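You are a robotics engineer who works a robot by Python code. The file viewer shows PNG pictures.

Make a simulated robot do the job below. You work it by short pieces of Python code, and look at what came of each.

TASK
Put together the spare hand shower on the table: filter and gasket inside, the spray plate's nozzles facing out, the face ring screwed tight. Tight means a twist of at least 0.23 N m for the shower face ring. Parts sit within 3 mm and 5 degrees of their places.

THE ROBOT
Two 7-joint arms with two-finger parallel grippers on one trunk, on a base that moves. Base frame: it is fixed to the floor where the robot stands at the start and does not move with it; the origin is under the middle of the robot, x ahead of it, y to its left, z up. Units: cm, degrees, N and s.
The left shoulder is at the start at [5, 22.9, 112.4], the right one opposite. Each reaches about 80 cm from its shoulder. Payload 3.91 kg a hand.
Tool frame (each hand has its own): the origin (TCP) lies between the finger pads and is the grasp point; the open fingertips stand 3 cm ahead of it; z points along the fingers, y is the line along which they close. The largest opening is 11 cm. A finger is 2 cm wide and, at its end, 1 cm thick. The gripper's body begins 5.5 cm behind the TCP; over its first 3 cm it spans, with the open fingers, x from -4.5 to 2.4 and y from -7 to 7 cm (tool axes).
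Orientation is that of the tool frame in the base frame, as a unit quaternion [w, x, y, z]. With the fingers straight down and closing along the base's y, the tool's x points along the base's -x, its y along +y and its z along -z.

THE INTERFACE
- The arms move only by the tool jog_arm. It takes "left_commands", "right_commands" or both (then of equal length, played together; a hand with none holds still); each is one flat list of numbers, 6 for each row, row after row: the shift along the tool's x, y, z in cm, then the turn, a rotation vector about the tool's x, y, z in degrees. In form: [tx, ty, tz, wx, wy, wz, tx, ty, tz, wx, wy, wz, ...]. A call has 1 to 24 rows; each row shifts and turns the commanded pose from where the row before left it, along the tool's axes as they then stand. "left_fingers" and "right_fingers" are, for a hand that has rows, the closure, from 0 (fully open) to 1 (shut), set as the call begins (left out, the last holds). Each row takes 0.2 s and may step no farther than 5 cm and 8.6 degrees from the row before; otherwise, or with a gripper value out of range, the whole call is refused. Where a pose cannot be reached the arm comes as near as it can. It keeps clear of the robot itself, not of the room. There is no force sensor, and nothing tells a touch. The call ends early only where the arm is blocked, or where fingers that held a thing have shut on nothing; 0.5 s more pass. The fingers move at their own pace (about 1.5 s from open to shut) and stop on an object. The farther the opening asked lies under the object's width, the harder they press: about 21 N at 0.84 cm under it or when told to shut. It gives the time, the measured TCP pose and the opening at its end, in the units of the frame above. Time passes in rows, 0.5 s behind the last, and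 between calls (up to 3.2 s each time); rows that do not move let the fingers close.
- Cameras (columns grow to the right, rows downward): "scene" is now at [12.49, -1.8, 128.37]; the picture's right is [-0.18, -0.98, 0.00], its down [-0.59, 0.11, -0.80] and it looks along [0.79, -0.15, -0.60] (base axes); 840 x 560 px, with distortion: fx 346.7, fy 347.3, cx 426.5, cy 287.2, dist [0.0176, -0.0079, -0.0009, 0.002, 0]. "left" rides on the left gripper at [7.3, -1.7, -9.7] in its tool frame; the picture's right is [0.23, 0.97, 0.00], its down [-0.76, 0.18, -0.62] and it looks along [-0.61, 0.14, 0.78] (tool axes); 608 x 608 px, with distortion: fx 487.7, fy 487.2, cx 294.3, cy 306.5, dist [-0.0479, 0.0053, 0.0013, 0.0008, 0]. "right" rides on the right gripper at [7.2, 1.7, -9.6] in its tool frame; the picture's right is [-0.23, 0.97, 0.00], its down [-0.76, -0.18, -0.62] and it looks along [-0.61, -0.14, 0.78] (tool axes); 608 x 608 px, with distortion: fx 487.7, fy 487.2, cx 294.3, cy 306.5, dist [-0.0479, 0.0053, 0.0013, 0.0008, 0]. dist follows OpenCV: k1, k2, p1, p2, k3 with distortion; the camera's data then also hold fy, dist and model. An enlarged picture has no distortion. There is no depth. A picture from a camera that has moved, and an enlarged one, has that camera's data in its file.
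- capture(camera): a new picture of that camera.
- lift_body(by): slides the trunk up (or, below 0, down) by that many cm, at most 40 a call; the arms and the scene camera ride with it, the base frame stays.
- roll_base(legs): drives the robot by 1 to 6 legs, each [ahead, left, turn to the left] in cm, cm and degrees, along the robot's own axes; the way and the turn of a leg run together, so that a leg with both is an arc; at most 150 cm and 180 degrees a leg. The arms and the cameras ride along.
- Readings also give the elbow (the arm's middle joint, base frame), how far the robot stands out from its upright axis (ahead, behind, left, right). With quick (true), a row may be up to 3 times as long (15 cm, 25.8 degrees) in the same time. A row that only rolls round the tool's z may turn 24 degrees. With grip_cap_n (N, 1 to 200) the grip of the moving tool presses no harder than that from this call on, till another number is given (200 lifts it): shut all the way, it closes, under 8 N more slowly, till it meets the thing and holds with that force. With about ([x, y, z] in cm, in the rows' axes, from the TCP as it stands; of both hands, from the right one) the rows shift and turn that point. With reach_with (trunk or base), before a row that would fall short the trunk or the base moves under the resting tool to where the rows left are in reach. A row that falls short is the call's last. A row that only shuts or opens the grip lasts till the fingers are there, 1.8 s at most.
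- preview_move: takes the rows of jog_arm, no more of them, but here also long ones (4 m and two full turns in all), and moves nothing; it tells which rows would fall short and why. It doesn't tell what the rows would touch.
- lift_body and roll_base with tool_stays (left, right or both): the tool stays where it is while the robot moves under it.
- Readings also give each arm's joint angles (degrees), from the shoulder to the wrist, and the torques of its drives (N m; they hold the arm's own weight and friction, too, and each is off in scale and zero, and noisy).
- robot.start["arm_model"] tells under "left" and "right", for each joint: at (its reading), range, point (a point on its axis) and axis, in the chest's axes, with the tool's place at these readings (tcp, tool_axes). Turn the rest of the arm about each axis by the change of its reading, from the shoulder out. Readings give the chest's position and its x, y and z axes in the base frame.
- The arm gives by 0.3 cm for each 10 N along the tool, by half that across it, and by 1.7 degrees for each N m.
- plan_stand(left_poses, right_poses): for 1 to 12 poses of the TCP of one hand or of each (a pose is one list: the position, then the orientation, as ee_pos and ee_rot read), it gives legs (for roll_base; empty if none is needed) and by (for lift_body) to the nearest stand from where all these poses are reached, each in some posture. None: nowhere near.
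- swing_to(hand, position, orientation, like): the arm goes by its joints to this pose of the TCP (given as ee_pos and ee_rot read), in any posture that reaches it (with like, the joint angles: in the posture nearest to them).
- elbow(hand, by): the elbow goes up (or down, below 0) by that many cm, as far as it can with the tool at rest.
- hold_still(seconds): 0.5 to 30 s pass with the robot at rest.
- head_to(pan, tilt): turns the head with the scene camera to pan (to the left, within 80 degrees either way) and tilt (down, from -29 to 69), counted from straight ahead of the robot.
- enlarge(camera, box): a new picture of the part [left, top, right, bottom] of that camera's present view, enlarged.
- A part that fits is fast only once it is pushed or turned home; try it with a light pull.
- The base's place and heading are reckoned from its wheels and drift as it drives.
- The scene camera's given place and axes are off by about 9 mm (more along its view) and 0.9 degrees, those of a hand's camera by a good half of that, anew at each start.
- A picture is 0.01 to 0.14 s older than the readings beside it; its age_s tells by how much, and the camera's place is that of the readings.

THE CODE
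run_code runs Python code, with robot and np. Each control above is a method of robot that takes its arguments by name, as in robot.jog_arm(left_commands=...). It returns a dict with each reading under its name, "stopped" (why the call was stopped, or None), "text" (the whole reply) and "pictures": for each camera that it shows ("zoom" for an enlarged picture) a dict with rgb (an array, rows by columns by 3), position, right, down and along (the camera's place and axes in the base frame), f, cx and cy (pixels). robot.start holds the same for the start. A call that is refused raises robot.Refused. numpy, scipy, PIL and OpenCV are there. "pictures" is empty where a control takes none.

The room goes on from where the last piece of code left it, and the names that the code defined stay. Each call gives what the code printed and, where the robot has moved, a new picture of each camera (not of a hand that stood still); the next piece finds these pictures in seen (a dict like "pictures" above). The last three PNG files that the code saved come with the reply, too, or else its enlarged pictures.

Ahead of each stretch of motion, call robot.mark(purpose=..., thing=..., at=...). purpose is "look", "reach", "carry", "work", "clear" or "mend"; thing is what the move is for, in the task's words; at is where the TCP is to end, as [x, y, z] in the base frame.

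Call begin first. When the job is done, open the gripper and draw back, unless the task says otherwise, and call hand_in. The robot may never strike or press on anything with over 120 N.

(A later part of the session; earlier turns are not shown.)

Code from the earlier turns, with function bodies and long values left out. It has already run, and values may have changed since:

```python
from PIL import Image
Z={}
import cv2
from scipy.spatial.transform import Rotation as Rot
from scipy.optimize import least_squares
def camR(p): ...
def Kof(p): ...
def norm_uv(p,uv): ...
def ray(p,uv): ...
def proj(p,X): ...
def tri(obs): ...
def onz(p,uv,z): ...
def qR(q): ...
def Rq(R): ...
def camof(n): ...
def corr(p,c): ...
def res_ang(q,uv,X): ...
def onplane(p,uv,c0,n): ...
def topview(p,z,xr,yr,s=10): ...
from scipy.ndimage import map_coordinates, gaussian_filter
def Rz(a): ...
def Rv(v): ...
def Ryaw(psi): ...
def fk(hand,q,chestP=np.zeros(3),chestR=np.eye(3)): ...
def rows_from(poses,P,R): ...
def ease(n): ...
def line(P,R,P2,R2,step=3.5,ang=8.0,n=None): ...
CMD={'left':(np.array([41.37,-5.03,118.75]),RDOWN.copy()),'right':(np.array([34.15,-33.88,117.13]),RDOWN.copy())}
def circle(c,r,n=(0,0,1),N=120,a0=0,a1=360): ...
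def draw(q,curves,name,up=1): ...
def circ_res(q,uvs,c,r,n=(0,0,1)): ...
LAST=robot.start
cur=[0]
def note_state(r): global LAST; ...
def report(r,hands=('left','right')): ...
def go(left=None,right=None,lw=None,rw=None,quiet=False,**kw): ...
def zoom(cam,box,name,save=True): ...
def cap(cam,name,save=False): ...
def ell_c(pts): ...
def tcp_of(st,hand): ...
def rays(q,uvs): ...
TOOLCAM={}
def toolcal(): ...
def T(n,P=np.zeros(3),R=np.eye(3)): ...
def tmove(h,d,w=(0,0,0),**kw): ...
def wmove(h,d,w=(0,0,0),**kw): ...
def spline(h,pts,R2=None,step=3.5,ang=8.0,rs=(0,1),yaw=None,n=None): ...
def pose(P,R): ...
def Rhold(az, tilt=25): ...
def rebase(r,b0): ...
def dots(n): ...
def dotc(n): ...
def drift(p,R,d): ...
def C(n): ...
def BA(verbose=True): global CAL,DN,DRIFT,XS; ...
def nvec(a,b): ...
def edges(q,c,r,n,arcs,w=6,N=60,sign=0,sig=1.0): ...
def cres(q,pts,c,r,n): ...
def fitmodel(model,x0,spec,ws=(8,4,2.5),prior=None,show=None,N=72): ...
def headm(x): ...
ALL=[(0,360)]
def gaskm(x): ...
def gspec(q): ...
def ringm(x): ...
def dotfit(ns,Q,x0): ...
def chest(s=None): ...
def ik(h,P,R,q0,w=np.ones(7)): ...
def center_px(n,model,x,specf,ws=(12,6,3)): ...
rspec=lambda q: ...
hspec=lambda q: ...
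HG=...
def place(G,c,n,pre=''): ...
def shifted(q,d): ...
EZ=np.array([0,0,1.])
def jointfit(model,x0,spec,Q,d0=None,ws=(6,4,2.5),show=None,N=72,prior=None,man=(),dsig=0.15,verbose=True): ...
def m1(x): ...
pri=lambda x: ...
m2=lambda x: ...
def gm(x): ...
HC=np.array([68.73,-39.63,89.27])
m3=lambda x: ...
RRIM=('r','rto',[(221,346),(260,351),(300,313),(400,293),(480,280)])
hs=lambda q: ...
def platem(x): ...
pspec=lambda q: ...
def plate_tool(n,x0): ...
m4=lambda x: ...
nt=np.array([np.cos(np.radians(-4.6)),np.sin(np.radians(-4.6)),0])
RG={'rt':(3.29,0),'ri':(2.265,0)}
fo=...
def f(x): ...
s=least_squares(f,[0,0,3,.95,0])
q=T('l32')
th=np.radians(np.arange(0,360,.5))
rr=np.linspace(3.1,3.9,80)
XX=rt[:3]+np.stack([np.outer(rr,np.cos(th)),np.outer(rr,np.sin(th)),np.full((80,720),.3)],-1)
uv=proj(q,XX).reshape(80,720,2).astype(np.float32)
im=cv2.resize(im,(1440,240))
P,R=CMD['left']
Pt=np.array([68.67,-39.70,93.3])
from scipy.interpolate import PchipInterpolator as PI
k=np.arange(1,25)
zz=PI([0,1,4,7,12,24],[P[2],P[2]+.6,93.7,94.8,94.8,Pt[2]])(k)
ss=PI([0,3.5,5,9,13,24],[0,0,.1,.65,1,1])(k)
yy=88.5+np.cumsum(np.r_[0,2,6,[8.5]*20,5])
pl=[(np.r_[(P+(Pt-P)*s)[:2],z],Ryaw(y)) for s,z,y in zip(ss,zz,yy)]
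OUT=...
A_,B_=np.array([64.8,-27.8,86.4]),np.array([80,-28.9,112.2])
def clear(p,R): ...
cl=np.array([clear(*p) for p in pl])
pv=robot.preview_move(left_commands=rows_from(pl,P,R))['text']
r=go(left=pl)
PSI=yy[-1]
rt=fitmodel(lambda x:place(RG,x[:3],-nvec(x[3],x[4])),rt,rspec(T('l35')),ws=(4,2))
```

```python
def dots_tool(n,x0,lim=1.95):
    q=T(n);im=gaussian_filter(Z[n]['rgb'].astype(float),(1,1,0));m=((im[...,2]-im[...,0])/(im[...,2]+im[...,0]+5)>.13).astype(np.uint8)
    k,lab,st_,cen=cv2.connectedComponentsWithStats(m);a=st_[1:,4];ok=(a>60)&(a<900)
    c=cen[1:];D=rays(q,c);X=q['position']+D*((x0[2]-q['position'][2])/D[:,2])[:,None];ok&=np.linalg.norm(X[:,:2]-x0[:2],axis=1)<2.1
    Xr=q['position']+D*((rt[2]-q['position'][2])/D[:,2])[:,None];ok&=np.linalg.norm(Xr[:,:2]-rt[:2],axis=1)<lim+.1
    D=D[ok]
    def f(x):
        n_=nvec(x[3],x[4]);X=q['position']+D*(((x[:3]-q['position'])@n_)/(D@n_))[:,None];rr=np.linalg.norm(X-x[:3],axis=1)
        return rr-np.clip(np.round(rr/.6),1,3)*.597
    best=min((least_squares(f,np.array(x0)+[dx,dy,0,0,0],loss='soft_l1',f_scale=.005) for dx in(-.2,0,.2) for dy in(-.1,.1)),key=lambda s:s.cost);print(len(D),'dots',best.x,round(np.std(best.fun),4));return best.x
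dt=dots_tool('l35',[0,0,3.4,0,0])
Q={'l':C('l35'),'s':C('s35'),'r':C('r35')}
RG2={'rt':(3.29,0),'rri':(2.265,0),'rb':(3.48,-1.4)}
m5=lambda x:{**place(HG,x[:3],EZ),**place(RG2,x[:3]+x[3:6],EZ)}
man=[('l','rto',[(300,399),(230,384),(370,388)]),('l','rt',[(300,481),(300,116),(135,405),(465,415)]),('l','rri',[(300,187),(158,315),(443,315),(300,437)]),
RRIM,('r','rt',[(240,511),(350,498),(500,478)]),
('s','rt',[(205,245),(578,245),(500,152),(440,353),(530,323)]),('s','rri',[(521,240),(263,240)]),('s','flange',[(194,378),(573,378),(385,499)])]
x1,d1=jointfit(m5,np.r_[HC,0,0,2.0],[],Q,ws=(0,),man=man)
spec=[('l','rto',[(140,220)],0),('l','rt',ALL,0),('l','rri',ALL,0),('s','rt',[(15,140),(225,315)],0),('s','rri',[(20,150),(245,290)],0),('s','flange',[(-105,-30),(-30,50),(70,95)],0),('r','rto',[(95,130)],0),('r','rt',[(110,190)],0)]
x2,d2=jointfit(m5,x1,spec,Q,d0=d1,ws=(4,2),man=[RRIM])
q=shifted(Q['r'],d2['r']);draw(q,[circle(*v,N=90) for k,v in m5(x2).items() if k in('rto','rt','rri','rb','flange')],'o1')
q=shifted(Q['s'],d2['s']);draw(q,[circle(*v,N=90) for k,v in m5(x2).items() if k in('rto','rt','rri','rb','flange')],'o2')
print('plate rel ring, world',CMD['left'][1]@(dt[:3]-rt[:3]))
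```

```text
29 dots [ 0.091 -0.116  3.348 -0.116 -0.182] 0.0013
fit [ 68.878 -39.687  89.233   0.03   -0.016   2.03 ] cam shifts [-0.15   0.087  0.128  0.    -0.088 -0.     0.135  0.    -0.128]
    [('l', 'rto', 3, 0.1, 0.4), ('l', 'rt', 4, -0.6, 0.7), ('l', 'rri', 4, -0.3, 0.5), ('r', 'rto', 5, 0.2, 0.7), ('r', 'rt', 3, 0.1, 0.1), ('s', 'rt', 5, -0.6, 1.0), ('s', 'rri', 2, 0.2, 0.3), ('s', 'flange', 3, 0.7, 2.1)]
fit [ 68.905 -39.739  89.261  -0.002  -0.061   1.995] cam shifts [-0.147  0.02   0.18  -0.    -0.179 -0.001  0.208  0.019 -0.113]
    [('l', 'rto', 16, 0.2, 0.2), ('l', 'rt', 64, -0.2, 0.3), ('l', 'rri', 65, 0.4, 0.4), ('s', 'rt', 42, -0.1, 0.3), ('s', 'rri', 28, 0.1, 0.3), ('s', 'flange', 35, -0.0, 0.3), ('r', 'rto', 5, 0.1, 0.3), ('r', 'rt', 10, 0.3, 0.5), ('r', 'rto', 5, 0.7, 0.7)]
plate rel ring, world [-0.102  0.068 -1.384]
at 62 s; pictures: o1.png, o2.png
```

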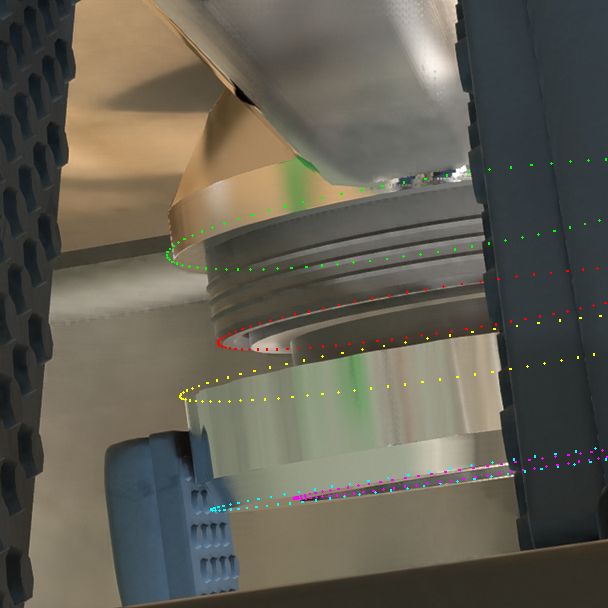

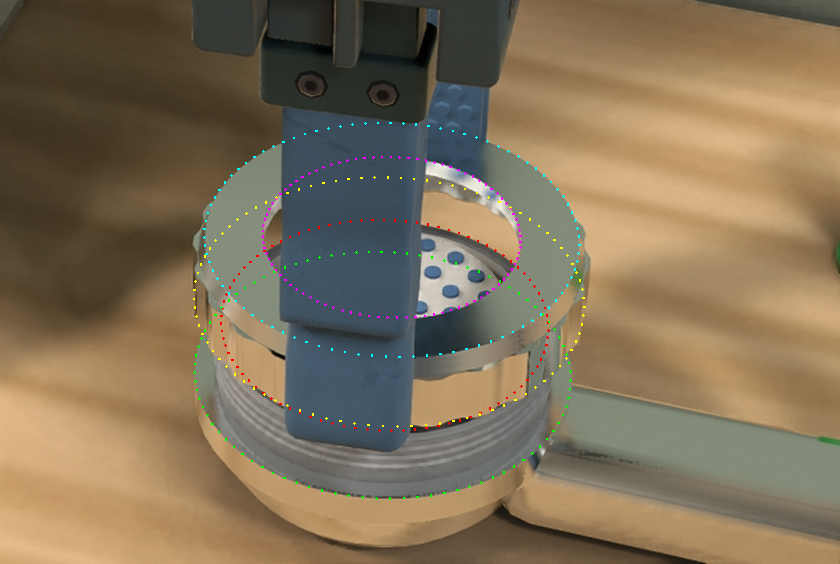

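```python
LOG=[]
def meas(dz=0,save=False):
    global rt,dt
    n='l%d'%cur[0];zoom('left',[110,60,450,400],n,save=save)
    rt=fitmodel(lambda x:place(RG,x[:3],-nvec(x[3],x[4])),rt,rspec(T(n)),ws=(9,4,2))
    dt=dots_tool(n,[0,0,dt[2]+dz,0,0]);h=.615+dt[2]-rt[2]
    e=np.degrees(Rot.from_matrix(qR(LAST['left_ee_rot'])@CMD['left'][1].T).as_rotvec())
    LOG.append((cur[0],PSI,CMD['left'][0][2],h,rt[2],dt[2],LAST['left_joint torques'][6],e[2]))
    print('>> psi %.1f cmd z %.2f ring top over rim %.3f, hand held up by %.3f, tq7 %.2f, yaw err %.2f'%(PSI,CMD['left'][0][2],h,dt[2]-3.348-(CMD['left'][0][2]-93.3),LAST['left_joint torques'][6],e[2]));return h
P,R=CMD['left'];PSI=283.
r=go(left=[(P+[0,.04,-.2],Ryaw(277.5)),(P+[0,.05,-.45],Ryaw(283)),(P+[0,.05,-.7],Ryaw(283)),(P+[0,.05,-.9],Ryaw(283))])
h=meas(-.9,True)
zoom('scene',[400,240,490,300],'s36');zoom('right',[250,305,380,435],'r36')
```

```text
st 36 t 63.0 stopped None chest [13.66, -49.13, 112.34] base [14.0, -49.1, -13.4]
  left [ 68.89 -39.56  92.41] err [0.22 0.09 0.01] rot err [ 0.09  -0.071  0.235] w 6.98 
    q [113.7, 35.3, -127.9, 88.5, -68.7, 68.3, 159.2] tq [12.96, -1.5, 4.76, -1.87, -0.13, 0.04, -0.15] elbow [51.85, -17.39, 121.77]
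  right [ 67.51 -55.35  89.27] err [-0.014  0.054  0.056] rot err [ 0.101 -0.009 -0.219] w 2.67 
    q [91.5, 9.8, -110.1, 62.3, -43.2, 51.6, 114.5] tq [17.99, 0.06, 7.04, -0.99, 0.47, -0.27, -0.06] elbow [42.37, -82.83, 112.54]
fit [ 0.018 -0.021  1.968 -0.285  0.123] | [('rt', 62, 0.22), ('ri', 65, 0.34)]
36 dots [ 0.051 -0.102  2.427 -0.301 -0.24 ] 0.0019
>> psi 283.0 cmd z 92.40 ring top over rim 1.074, hand held up by -0.021, tq7 -0.15, yaw err 0.24
at 63 s; pictures: scene, left, l36.png, s36.png, r36.png
```

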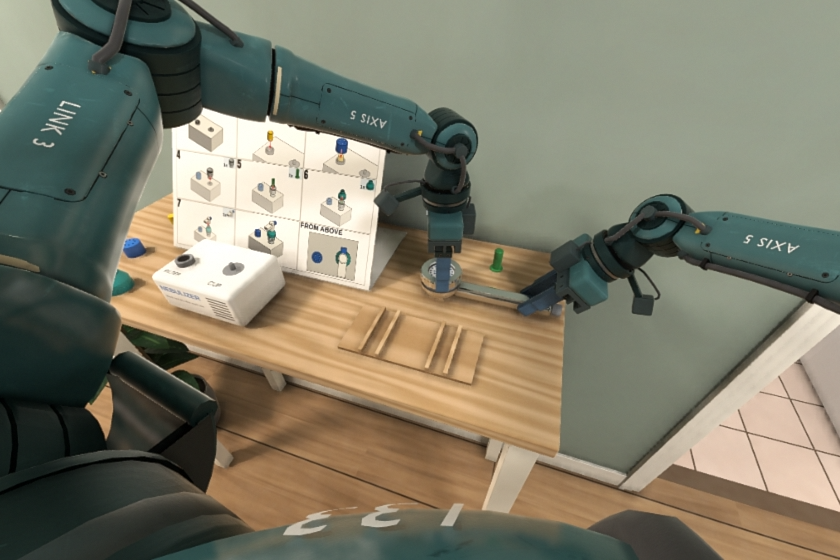

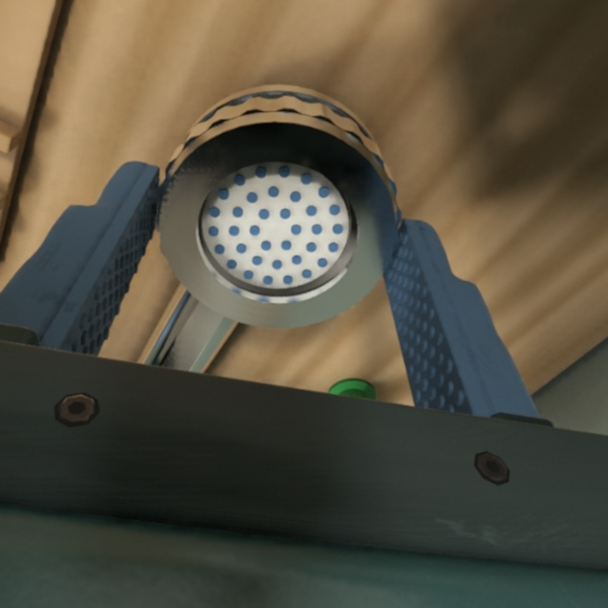

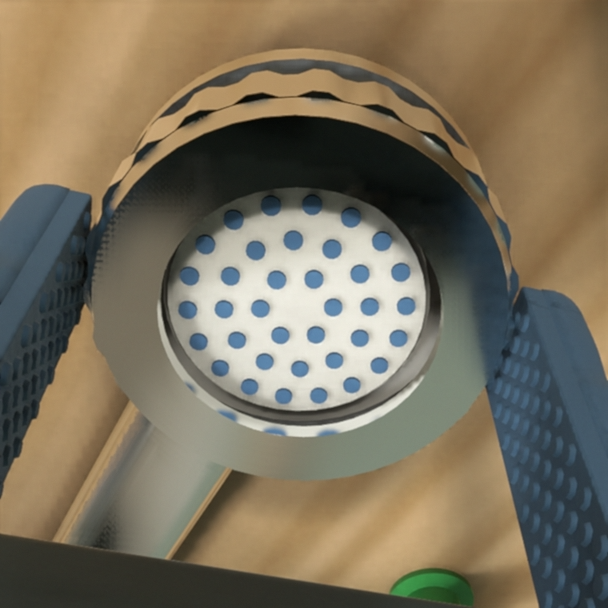

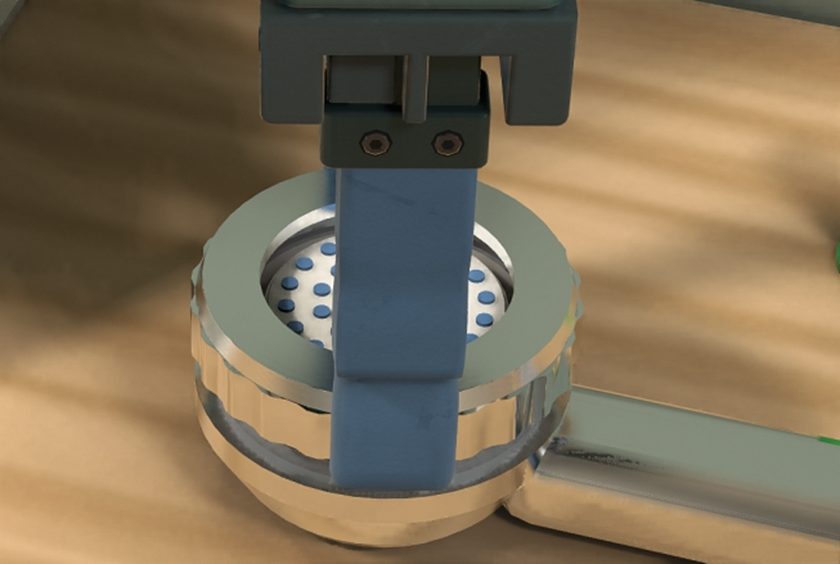

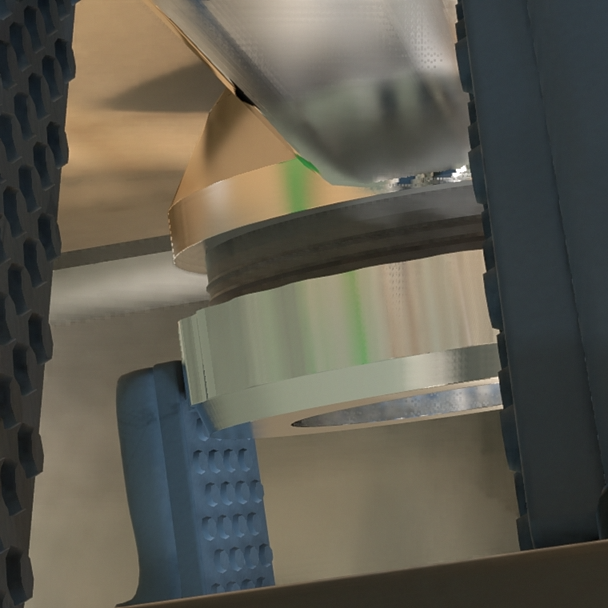

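```python
r=go(left=wmove('left',[0,0,-.26],n=2))
h=meas(-.15,False)
zoom('right',[250,305,380,435],'r37')
```

```text
st 37 t 63.7 stopped None chest [13.65, -49.13, 112.34] base [14.0, -49.1, -13.4]
  left [ 68.92 -39.63  92.16] err [0.25 0.02 0.02] rot err [ 0.09  -0.071  0.235] w 6.98 
    q [113.4, 35.3, -127.9, 88.4, -68.8, 68.1, 159.1] tq [12.1, -1.56, 4.77, -1.7, -0.02, 0.09, -0.09] elbow [51.71, -17.72, 121.75]
  right [ 67.51 -55.36  89.26] err [-0.014  0.044  0.046] rot err [ 0.006  0.199 -0.061] w 2.67 
    q [91.5, 9.8, -110.2, 62.3, -43.2, 51.6, 114.6] tq [18.36, -0.59, 6.95, -0.88, 0.44, -0.28, -0.03] elbow [42.37, -82.83, 112.54]
fit [ 0.018 -0.02   1.963 -0.173 -0.021] | [('rt', 63, 0.23), ('ri', 61, 0.43)]
36 dots [ 0.051 -0.102  2.212 -0.249 -0.102] 0.0019
>> psi 283.0 cmd z 92.14 ring top over rim 0.864, hand held up by 0.024, tq7 -0.09, yaw err 0.24
at 64 s; pictures: scene, r37.png
```

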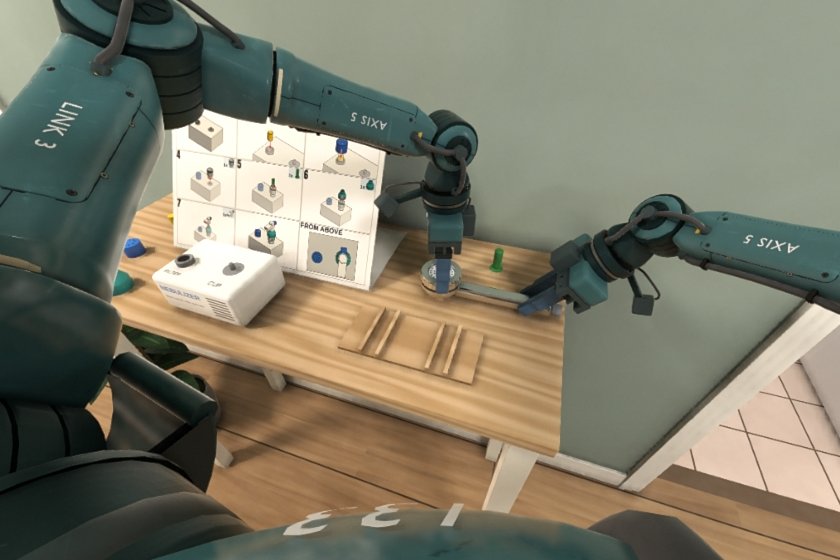

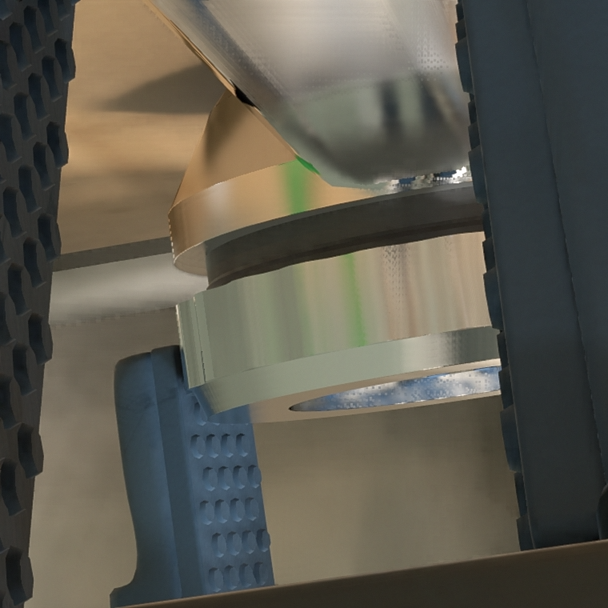

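```python
def screw(deg,dz,step=8.4,**kw):
    global PSI
    P,R=CMD['left'];n=1
    while np.diff(np.r_[0,ease(n)]).max()*abs(deg)>step:n+=1
    pl=[(P+np.array([0,0,dz*s]),Ryaw(PSI-deg*s)) for s in ease(n)]
    r=go(left=pl,**kw);PSI-=deg;return r
robot.mark(purpose='work',thing='face ring screwed on',at=[68.67,-39.65,91.65])
r=screw(90,-.13)
h=meas(-.05,True)
zoom('scene',[400,240,490,300],'s38');zoom('right',[250,305,380,435],'r38')
```

```text
st 38 t 66.5 stopped None chest [13.59, -49.05, 112.3] base [14.0, -49.1, -13.4]
  left [ 68.89 -39.64  92.11] err [0.22 0.01 0.1 ] rot err [ 0.013 -0.114  0.098] w 6.98 
    q [108.4, 38.1, -119.7, 88.6, -74.5, 72.9, 70.8] tq [11.26, -0.66, 4.99, -0.83, -0.16, 0.13, -0.08] elbow [51.87, -16.12, 119.38]
  right [ 67.49 -55.36  89.27] err [-0.034  0.044  0.056] rot err [-0.021  0.173  0.019] w 2.67 
    q [91.6, 9.8, -110.2, 62.3, -43.2, 51.7, 114.6] tq [18.5, -0.53, 7.23, -1.01, 0.52, -0.45, -0.01] elbow [42.57, -83.0, 112.26]
fit [ 0.024 -0.015  1.958 -0.239 -0.083] | [('rt', 66, 0.3), ('ri', 64, 0.52)]
36 dots [-0.027 -0.02   2.161 -0.246 -0.054] 0.002
>> psi 193.0 cmd z 92.01 ring top over rim 0.817, hand held up by 0.103, tq7 -0.08, yaw err 0.10
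at 67 s; pictures: scene, left, l38.png, s38.png, r38.png
```

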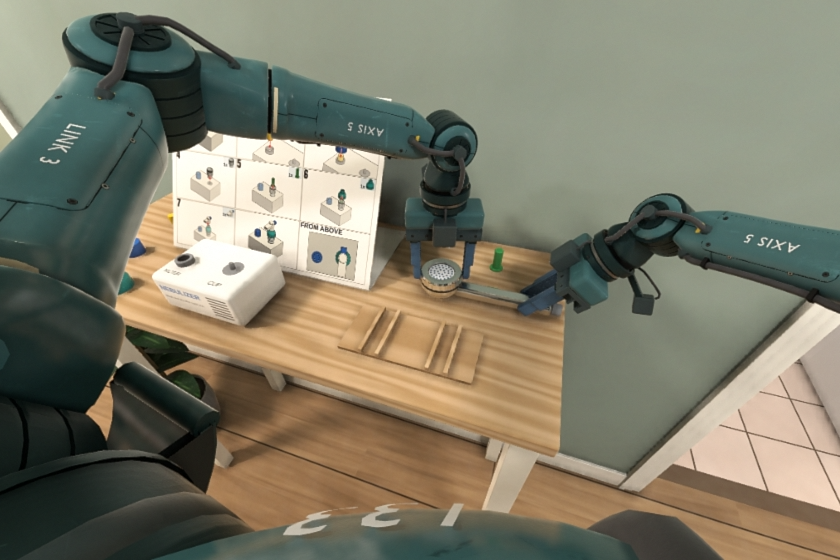

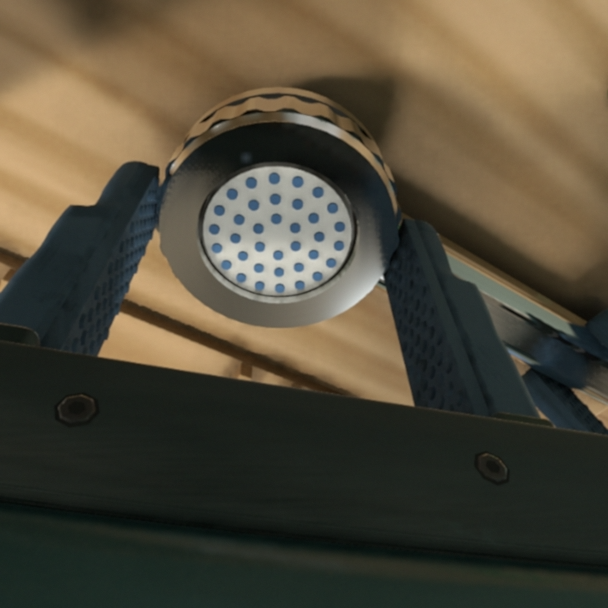

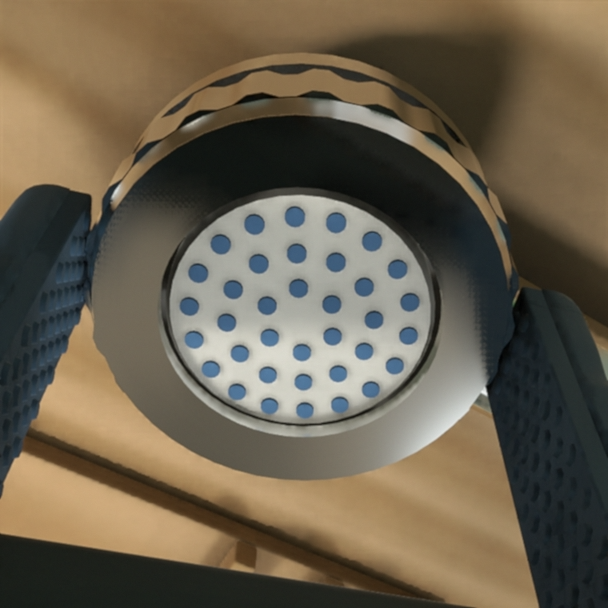

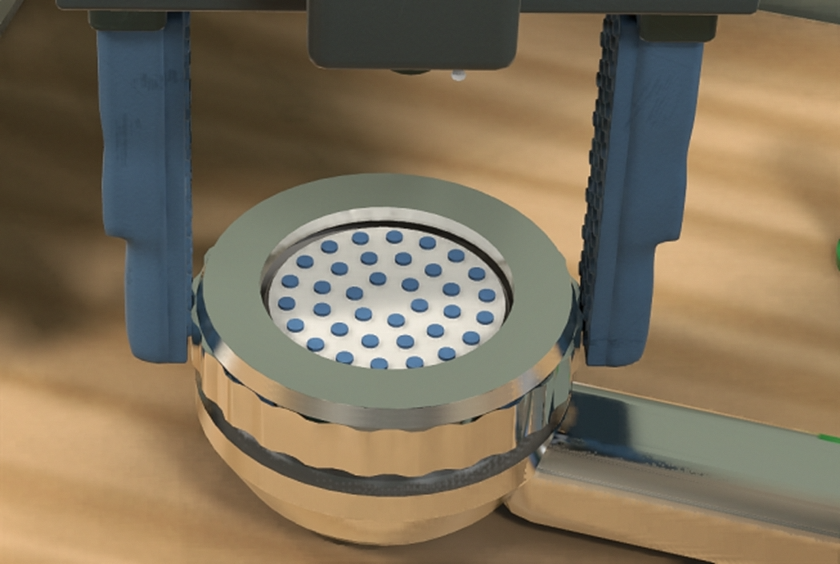

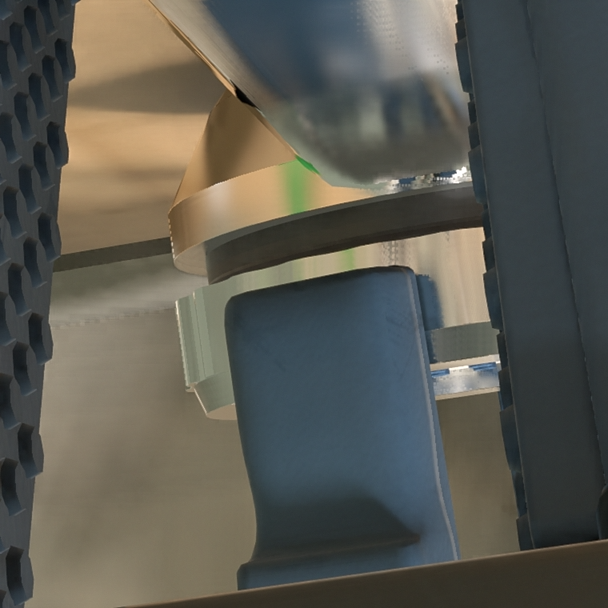

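```python
r=screw(120,-.06)
h=meas(-.07)
if abs(LAST['left_joint torques'][6]+.1)<.15:
    r=screw(114,-.06)
    h=meas(-.07,True)
zoom('scene',[400,240,490,300],'s40');zoom('right',[250,305,380,435],'r40')
```

```text
st 39 t 70.0 stopped None chest [13.61, -49.04, 112.32] base [14.0, -49.1, -13.4]
  left [ 68.81 -39.6   92.  ] err [0.14 0.05 0.05] rot err [0.    0.    0.007] w 6.98 
    q [103.6, 39.9, -112.5, 88.6, -78.9, 76.8, -48.2] tq [12.69, -0.41, 5.24, -1.31, -0.09, 0.09, -0.16] elbow [51.7, -15.62, 117.48]
  right [ 67.5  -55.34  89.26] err [-0.024  0.064  0.046] rot err [-0.021  0.173  0.019] w 2.67 
    q [91.5, 9.8, -110.2, 62.3, -43.2, 51.7, 114.6] tq [18.88, 0.09, 7.01, -1.27, 0.39, -0.41, 0.05] elbow [42.55, -82.95, 112.36]
fit [ 0.02  -0.02   1.956 -0.132 -0.016] | [('rt', 68, 0.25), ('ri', 59, 0.36)]
36 dots [ 0.092  0.045  2.105 -0.236 -0.056] 0.0012
>> psi 73.0 cmd z 91.95 ring top over rim 0.764, hand held up by 0.107, tq7 -0.16, yaw err 0.01
st 40 t 73.6 stopped None chest [13.8, -49.11, 112.35] base [14.0, -49.1, -13.4]
  left [ 68.83 -39.58  92.02] err [0.16 0.07 0.13] rot err [-0.107  0.04   0.035] w 6.98 
    q [99.6, 40.9, -106.7, 88.5, -82.3, 79.9, -161.8] tq [12.28, 0.07, 5.58, -1.03, -0.02, 0.18, -0.11] elbow [51.95, -15.11, 116.14]
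  right [ 67.5  -55.35  89.26] err [-0.024  0.054  0.046] rot err [-0.021  0.173  0.019] w 2.67 
    q [91.5, 9.8, -110.2, 62.3, -43.2, 51.6, 114.6] tq [18.41, -0.23, 6.99, -0.87, 0.43, -0.46, 0.05] elbow [42.55, -82.95, 112.36]
fit [ 0.017 -0.014  1.962 -0.071 -0.233] | [('rt', 69, 0.19), ('ri', 57, 0.38)]
36 dots [ 0.093 -0.086  2.04  -0.107 -0.049] 0.0011
>> psi -41.0 cmd z 91.89 ring top over rim 0.694, hand held up by 0.102, tq7 -0.11, yaw err 0.04
at 74 s; pictures: scene, left, l40.png, s40.png, r40.png
```

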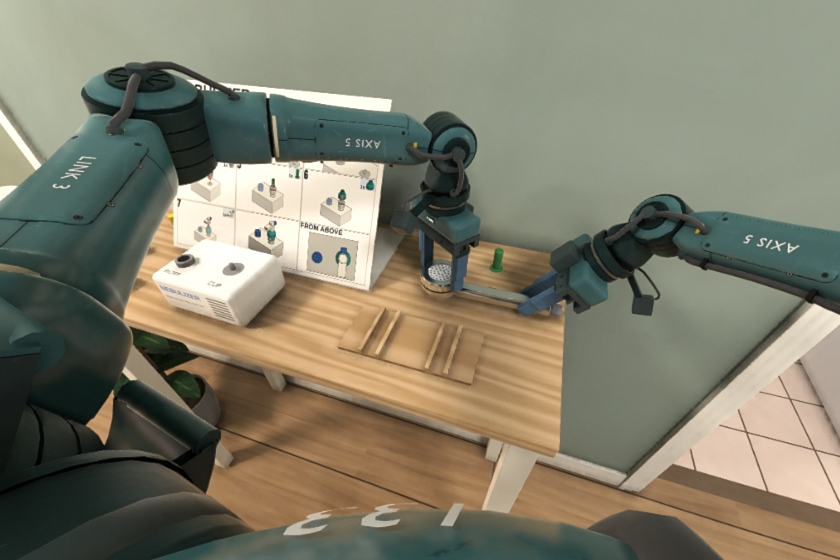

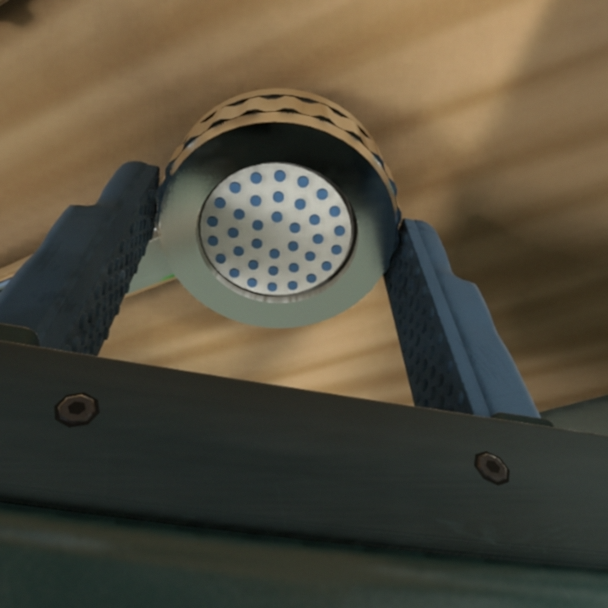

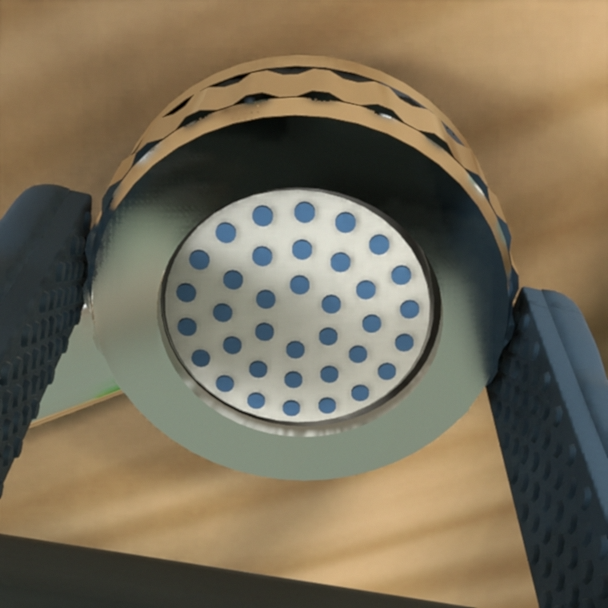

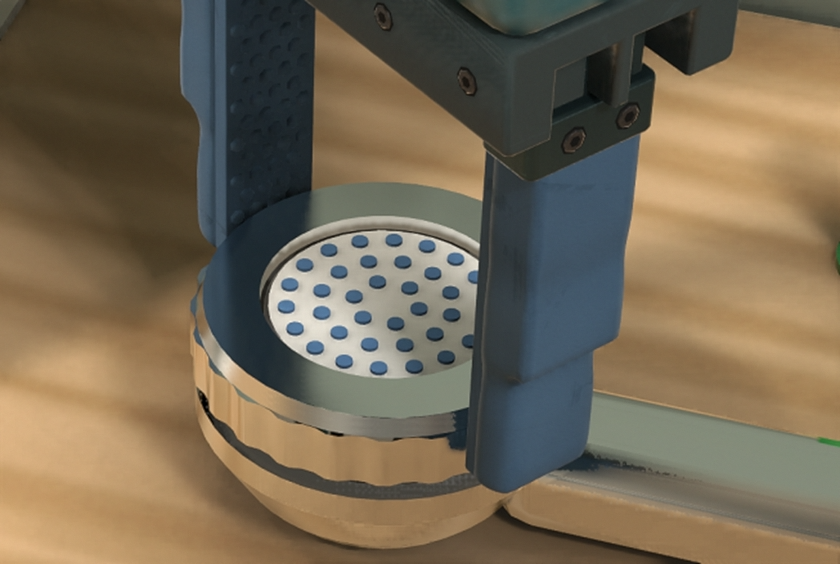

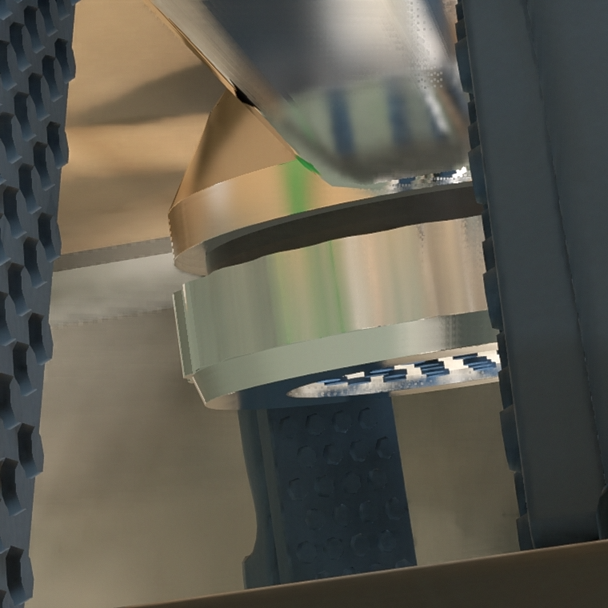

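```python
_rf=rows_from
def rows_from(poses,P,R): return [round(v,6)+0.0 for v in _rf(poses,P,R)]
def rewind(deg,up,cap=9):
    global PSI
    P,R=CMD['left'];n=1
    while np.diff(np.r_[0,ease(n)]).max()*deg>23:n+=1
    P2=P+np.array([0,0,up])
    r=go(left=[(P,R),(P2,R)]+[(P2,Ryaw(PSI+deg*s)) for s in ease(n)],lw=8.1);PSI+=deg
    return meas(0)
h=rewind(315,.1)
if np.abs(rt[:2]).max()<.15 and np.abs(rt[3:]).max()<1.5:
    r=go(left=[CMD['left']],lw=0,grip_cap_n=9);h=meas(0,True)
```

```text
st 41 t 77.9 stopped None chest [13.75, -49.05, 112.35] base [14.0, -49.1, -13.4]
  left [ 68.8  -39.63  92.  ] err [0.13 0.02 0.01] rot err [-0.24  -0.089  0.134] w 8.08 
    q [113.0, 35.6, -127.1, 88.5, -69.3, 68.5, 150.3] tq [13.46, -0.75, 4.69, -1.83, -0.17, 0.05, -0.08] elbow [51.67, -17.33, 121.35]
  right [ 67.51 -55.35  89.26] err [-0.014  0.054  0.046] rot err [ 0.153  0.039 -0.111] w 2.67 
    q [91.5, 9.8, -110.2, 62.3, -43.2, 51.6, 114.6] tq [18.43, -0.55, 6.79, -1.04, 0.38, -0.32, 0.03] elbow [42.55, -82.95, 112.36]
fit [ 0.099  0.013  2.077  0.087 -0.041] | [('rt', 63, 0.29), ('ri', 51, 0.56)]
36 dots [ 0.111 -0.07   2.168  0.005 -0.071] 0.0008
>> psi 274.0 cmd z 91.99 ring top over rim 0.706, hand held up by 0.130, tq7 -0.08, yaw err 0.13
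st 42 t 78.8 stopped None chest [13.75, -49.05, 112.35] base [14.0, -49.1, -13.4]
  left [ 68.82 -39.61  92.  ] err [0.15 0.04 0.01] rot err [-0.084  0.078 -0.028] w 6.96 
    q [113.0, 35.6, -127.1, 88.5, -69.4, 68.5, 150.1] tq [12.82, -1.4, 4.65, -1.78, -0.05, 0.07, -0.11] elbow [51.67, -17.33, 121.35]
  right [ 67.51 -55.35  89.26] err [-0.014  0.054  0.046] rot err [-0.099  0.152 -0.162] w 2.67 
    q [91.5, 9.8, -110.2, 62.3, -43.2, 51.7, 114.6] tq [17.85, -0.53, 7.06, -1.24, 0.46, -0.23, -0.07] elbow [42.55, -82.95, 112.36]
fit [ 0.085 -0.012  2.1    0.099 -0.204] | [('rt', 63, 0.37), ('ri', 53, 0.56)]
36 dots [ 0.09  -0.097  2.203 -0.062 -0.071] 0.001
>> psi 274.0 cmd z 91.99 ring top over rim 0.718, hand held up by 0.165, tq7 -0.11, yaw err -0.03
at 79 s; pictures: scene, left, l42.png
```

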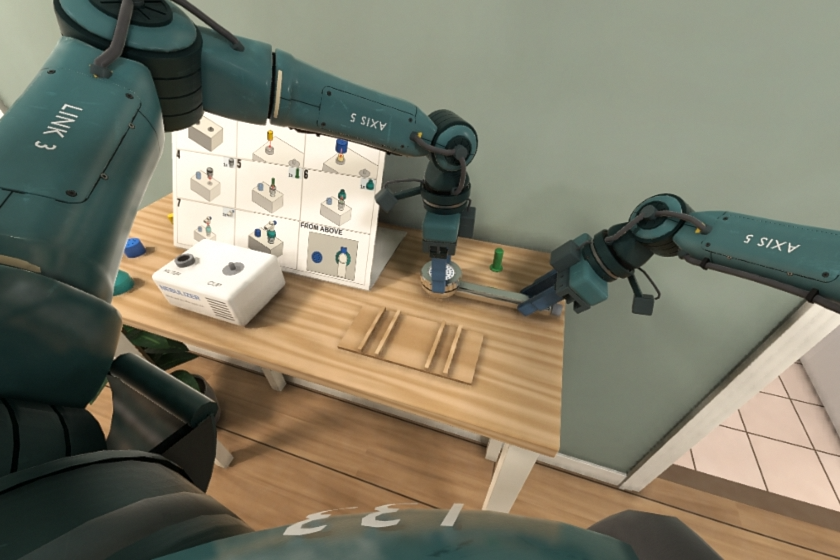

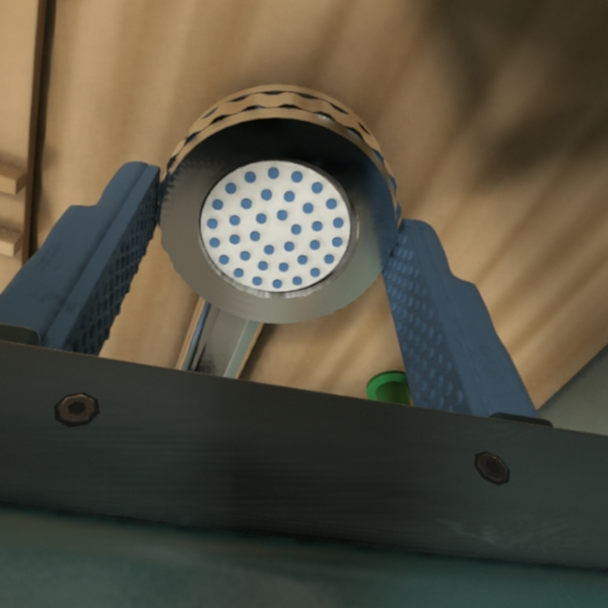

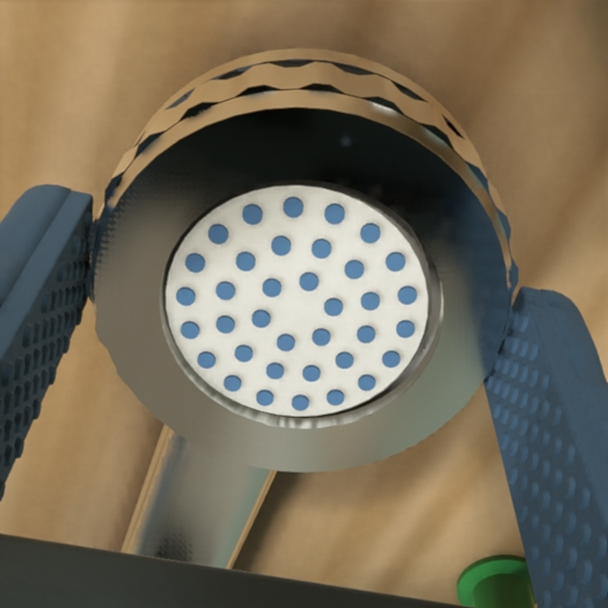

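```python
def screw(deg,dz=None,step=8.4,off=(0,0,0),**kw):
    global PSI
    P,R=CMD['left'];n=1;off=np.array(off,float);Cc=P+R@off;dz=-.2*deg/360 if dz is None else dz
    while np.diff(np.r_[0,ease(n)]).max()*abs(deg)>step:n+=1
    pl=[(Cc+np.array([0,0,dz*s])-Ryaw(PSI-deg*s)@off,Ryaw(PSI-deg*s)) for s in ease(n)]
    r=go(left=pl,**kw);PSI-=deg;return r
rspec=lambda q:[(q,'rt',ALL,0),(q,'ri',[(-70,70)],0)]
for d in(170,75,70):
    r=screw(d,off=(.065,0,0));h=meas(-.2*d/360)
    if abs(LAST['left_joint torques'][6]+.1)>.15:break
zoom('left',[110,60,450,400],'l45');zoom('scene',[400,240,490,300],'s45');zoom('right',[250,305,380,435],'r45')
```

```text
st 43 t 83.6 stopped None chest [13.76, -49.05, 112.36] base [14.0, -49.1, -13.4]
  left [ 68.75 -39.49  92.1 ] err [0.1   0.032 0.204] rot err [-0.09   0.071  0.129] w 6.96 
    q [104.9, 39.8, -114.2, 88.9, -78.0, 75.9, -17.2] tq [13.22, -0.31, 5.23, -1.17, -0.1, 0.55, -0.13] elbow [51.64, -15.55, 117.75]
  right [ 67.5  -55.31  89.28] err [-0.024  0.094  0.066] rot err [ 0.179  0.012 -0.038] w 2.67 
    q [91.5, 9.7, -110.1, 62.2, -43.1, 51.8, 114.4] tq [18.02, 1.0, 6.58, -1.67, 0.29, -0.46, 0.08] elbow [42.51, -83.0, 112.46]
fit [ 0.081 -0.019  2.131 -0.273 -0.138] | [('rt', 63, 0.27), ('ri', 25, 0.42)]
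36 dots [ 0.109  0.055  2.11  -0.266 -0.035] 0.0011
>> psi 104.0 cmd z 91.90 ring top over rim 0.594, hand held up by 0.166, tq7 -0.13, yaw err 0.13
st 44 t 86.5 stopped None chest [13.76, -49.05, 112.37] base [14.0, -49.1, -13.4]
  left [ 68.9  -39.5   92.09] err [0.178 0.054 0.236] rot err [-0.057  0.222  0.184] w 6.94 
    q [101.7, 40.5, -109.6, 88.3, -80.4, 78.4, -92.1] tq [13.96, -0.8, 5.73, -1.2, -0.14, 0.4, -0.11] elbow [52.04, -15.56, 116.57]
  right [ 67.51 -55.33  89.27] err [-0.014  0.074  0.056] rot err [ 0.074 -0.034 -0.139] w 2.67 
    q [91.5, 9.8, -110.1, 62.3, -43.2, 51.7, 114.5] tq [17.58, 0.95, 6.36, -1.49, 0.21, -0.27, 0.01] elbow [42.56, -82.75, 112.43]
fit [ 0.092 -0.021  2.091  0.076 -0.117] | [('rt', 68, 0.25), ('ri', 15, 1.95)]
36 dots [ 0.188 -0.005  2.071 -0.373 -0.02 ] 0.0011
>> psi 29.0 cmd z 91.85 ring top over rim 0.595, hand held up by 0.169, tq7 -0.11, yaw err 0.18
st 45 t 88.9 stopped None chest [13.76, -49.05, 112.35] base [14.0, -49.1, -13.4]
  left [ 68.91 -39.67  92.04] err [ 0.195 -0.042  0.225] rot err [0.04  0.107 0.035] w 6.94 
    q [100.1, 40.7, -107.1, 88.3, -81.9, 79.9, -161.8] tq [13.36, -1.0, 6.0, -1.1, -0.07, 0.31, -0.09] elbow [51.78, -15.29, 116.0]
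  right [ 67.51 -55.35  89.28] err [-0.014  0.054  0.066] rot err [ 0.258  0.086 -0.011] w 2.67 
    q [91.4, 9.9, -110.0, 62.3, -43.1, 51.6, 114.5] tq [18.03, 0.41, 6.16, -1.07, 0.18, -0.34, 0.02] elbow [42.64, -83.31, 112.25]
fit [ 0.071 -0.019  2.147 -0.28   0.062] | [('rt', 68, 0.24), ('ri', 19, 0.49)]
36 dots [ 0.148 -0.087  2.037 -0.016  0.06 ] 0.0012
>> psi -41.0 cmd z 91.81 ring top over rim 0.505, hand held up by 0.174, tq7 -0.09, yaw err 0.04
at 89 s; pictures: scene, left, l45.png, s45.png, r45.png
```

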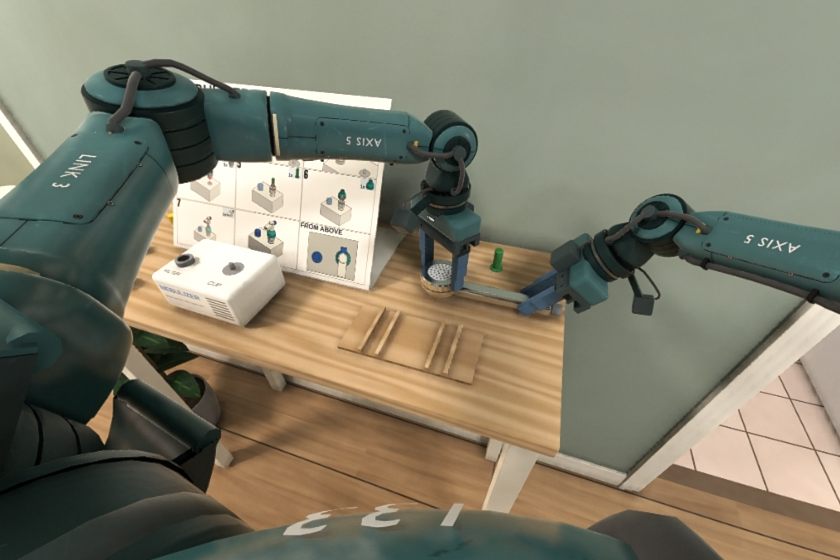

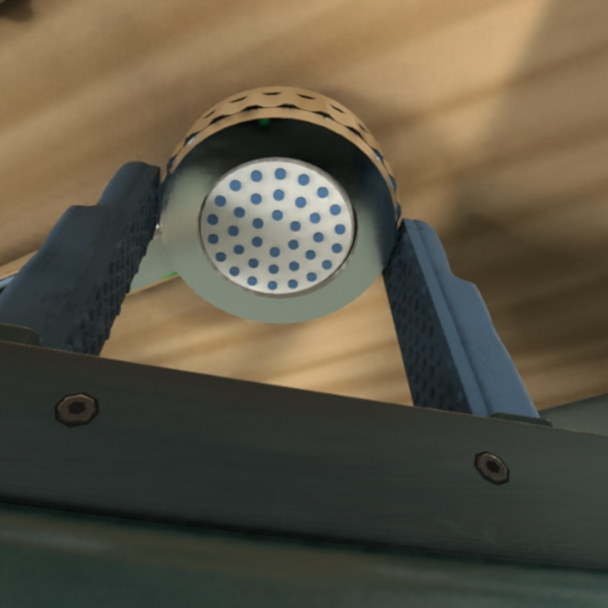

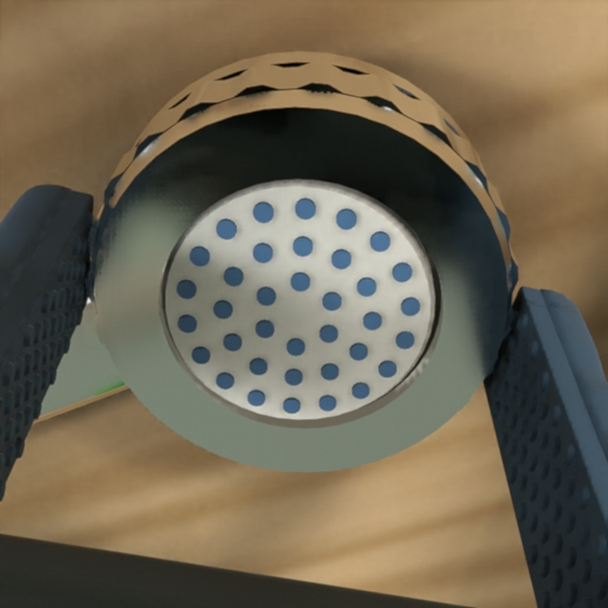

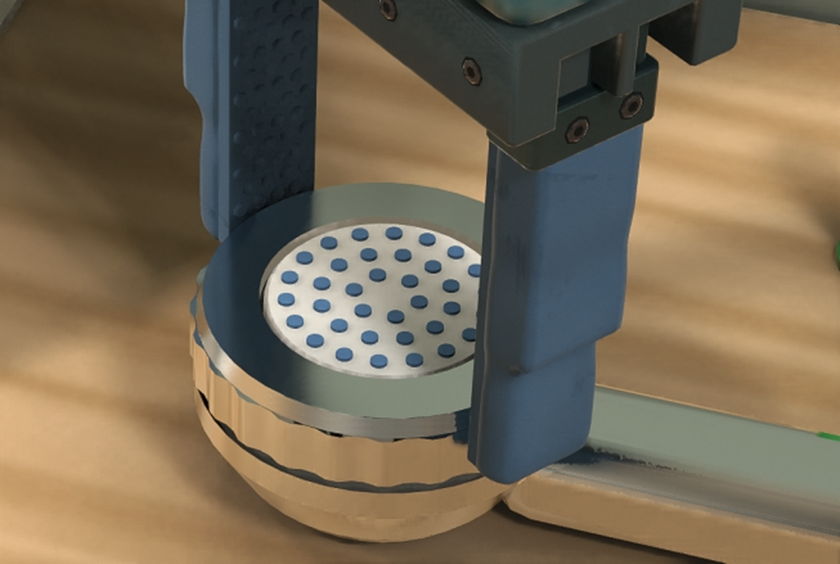

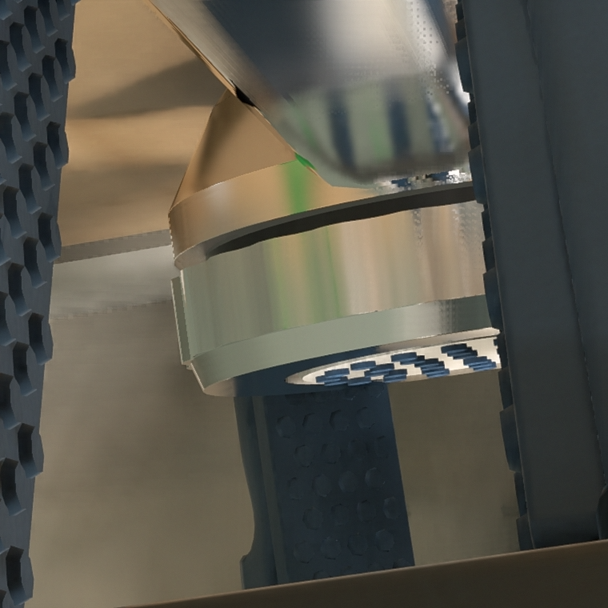

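```python
r=go(left=wmove('left',[0,0,-.18],n=1))
zoom('right',[250,305,380,435],'r46')
h=rewind(300,-.1)
if np.abs(rt[:2]).max()<.2 and np.abs(rt[3:]).max()<1.5:
    print('ring in tool',rt)
zoom('right',[250,305,380,435],'r47')
```

```text
st 46 t 89.8 stopped None chest [13.74, -49.06, 112.35] base [14.0, -49.1, -13.4]
  left [ 68.83 -39.68  91.97] err [ 0.115 -0.052  0.335] rot err [0.    0.    0.143] w 6.94 
    q [99.9, 40.8, -107.1, 88.4, -82.0, 79.7, -161.7] tq [11.78, -0.25, 4.72, -1.01, -0.09, 0.35, -0.12] elbow [52.27, -15.61, 115.93]
  right [ 67.49 -55.37  89.25] err [-0.034  0.034  0.036] rot err [ 0.181  0.065 -0.191] w 2.67 
    q [91.5, 9.8, -110.1, 62.3, -43.2, 51.7, 114.5] tq [18.75, -0.3, 6.75, -1.15, 0.36, -0.55, 0.09] elbow [42.56, -82.75, 112.42]
st 47 t 93.9 stopped None chest [13.74, -49.05, 112.34] base [14.0, -49.1, -13.4]
  left [ 68.86 -39.67  91.87] err [ 0.145 -0.042  0.335] rot err [-0.177 -0.146 -0.034] w 8.12 
    q [112.0, 36.2, -126.0, 88.8, -70.7, 68.8, 135.7] tq [12.64, -1.63, 5.19, -1.9, 0.07, 0.24, -0.02] elbow [51.86, -17.04, 121.01]
  right [ 67.51 -55.35  89.27] err [-0.014  0.054  0.056] rot err [-0.105 -0.001 -0.214] w 2.67 
    q [91.6, 9.8, -110.2, 62.3, -43.2, 51.6, 114.6] tq [18.13, 0.06, 6.94, -0.87, 0.52, -0.32, -0.03] elbow [42.35, -82.82, 112.66]
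fit [ 0.033  0.022  1.998 -0.017 -0.312] | [('rt', 66, 0.21), ('ri', 7, 0.65)]
36 dots [ 0.028 -0.052  1.908 -0.175 -0.343] 0.001
>> psi 259.0 cmd z 91.53 ring top over rim 0.525, hand held up by 0.325, tq7 -0.02, yaw err -0.03
ring in tool [ 0.033  0.022  1.998 -0.017 -0.312]
at 94 s; pictures: scene, left, r46.png, r47.png
```

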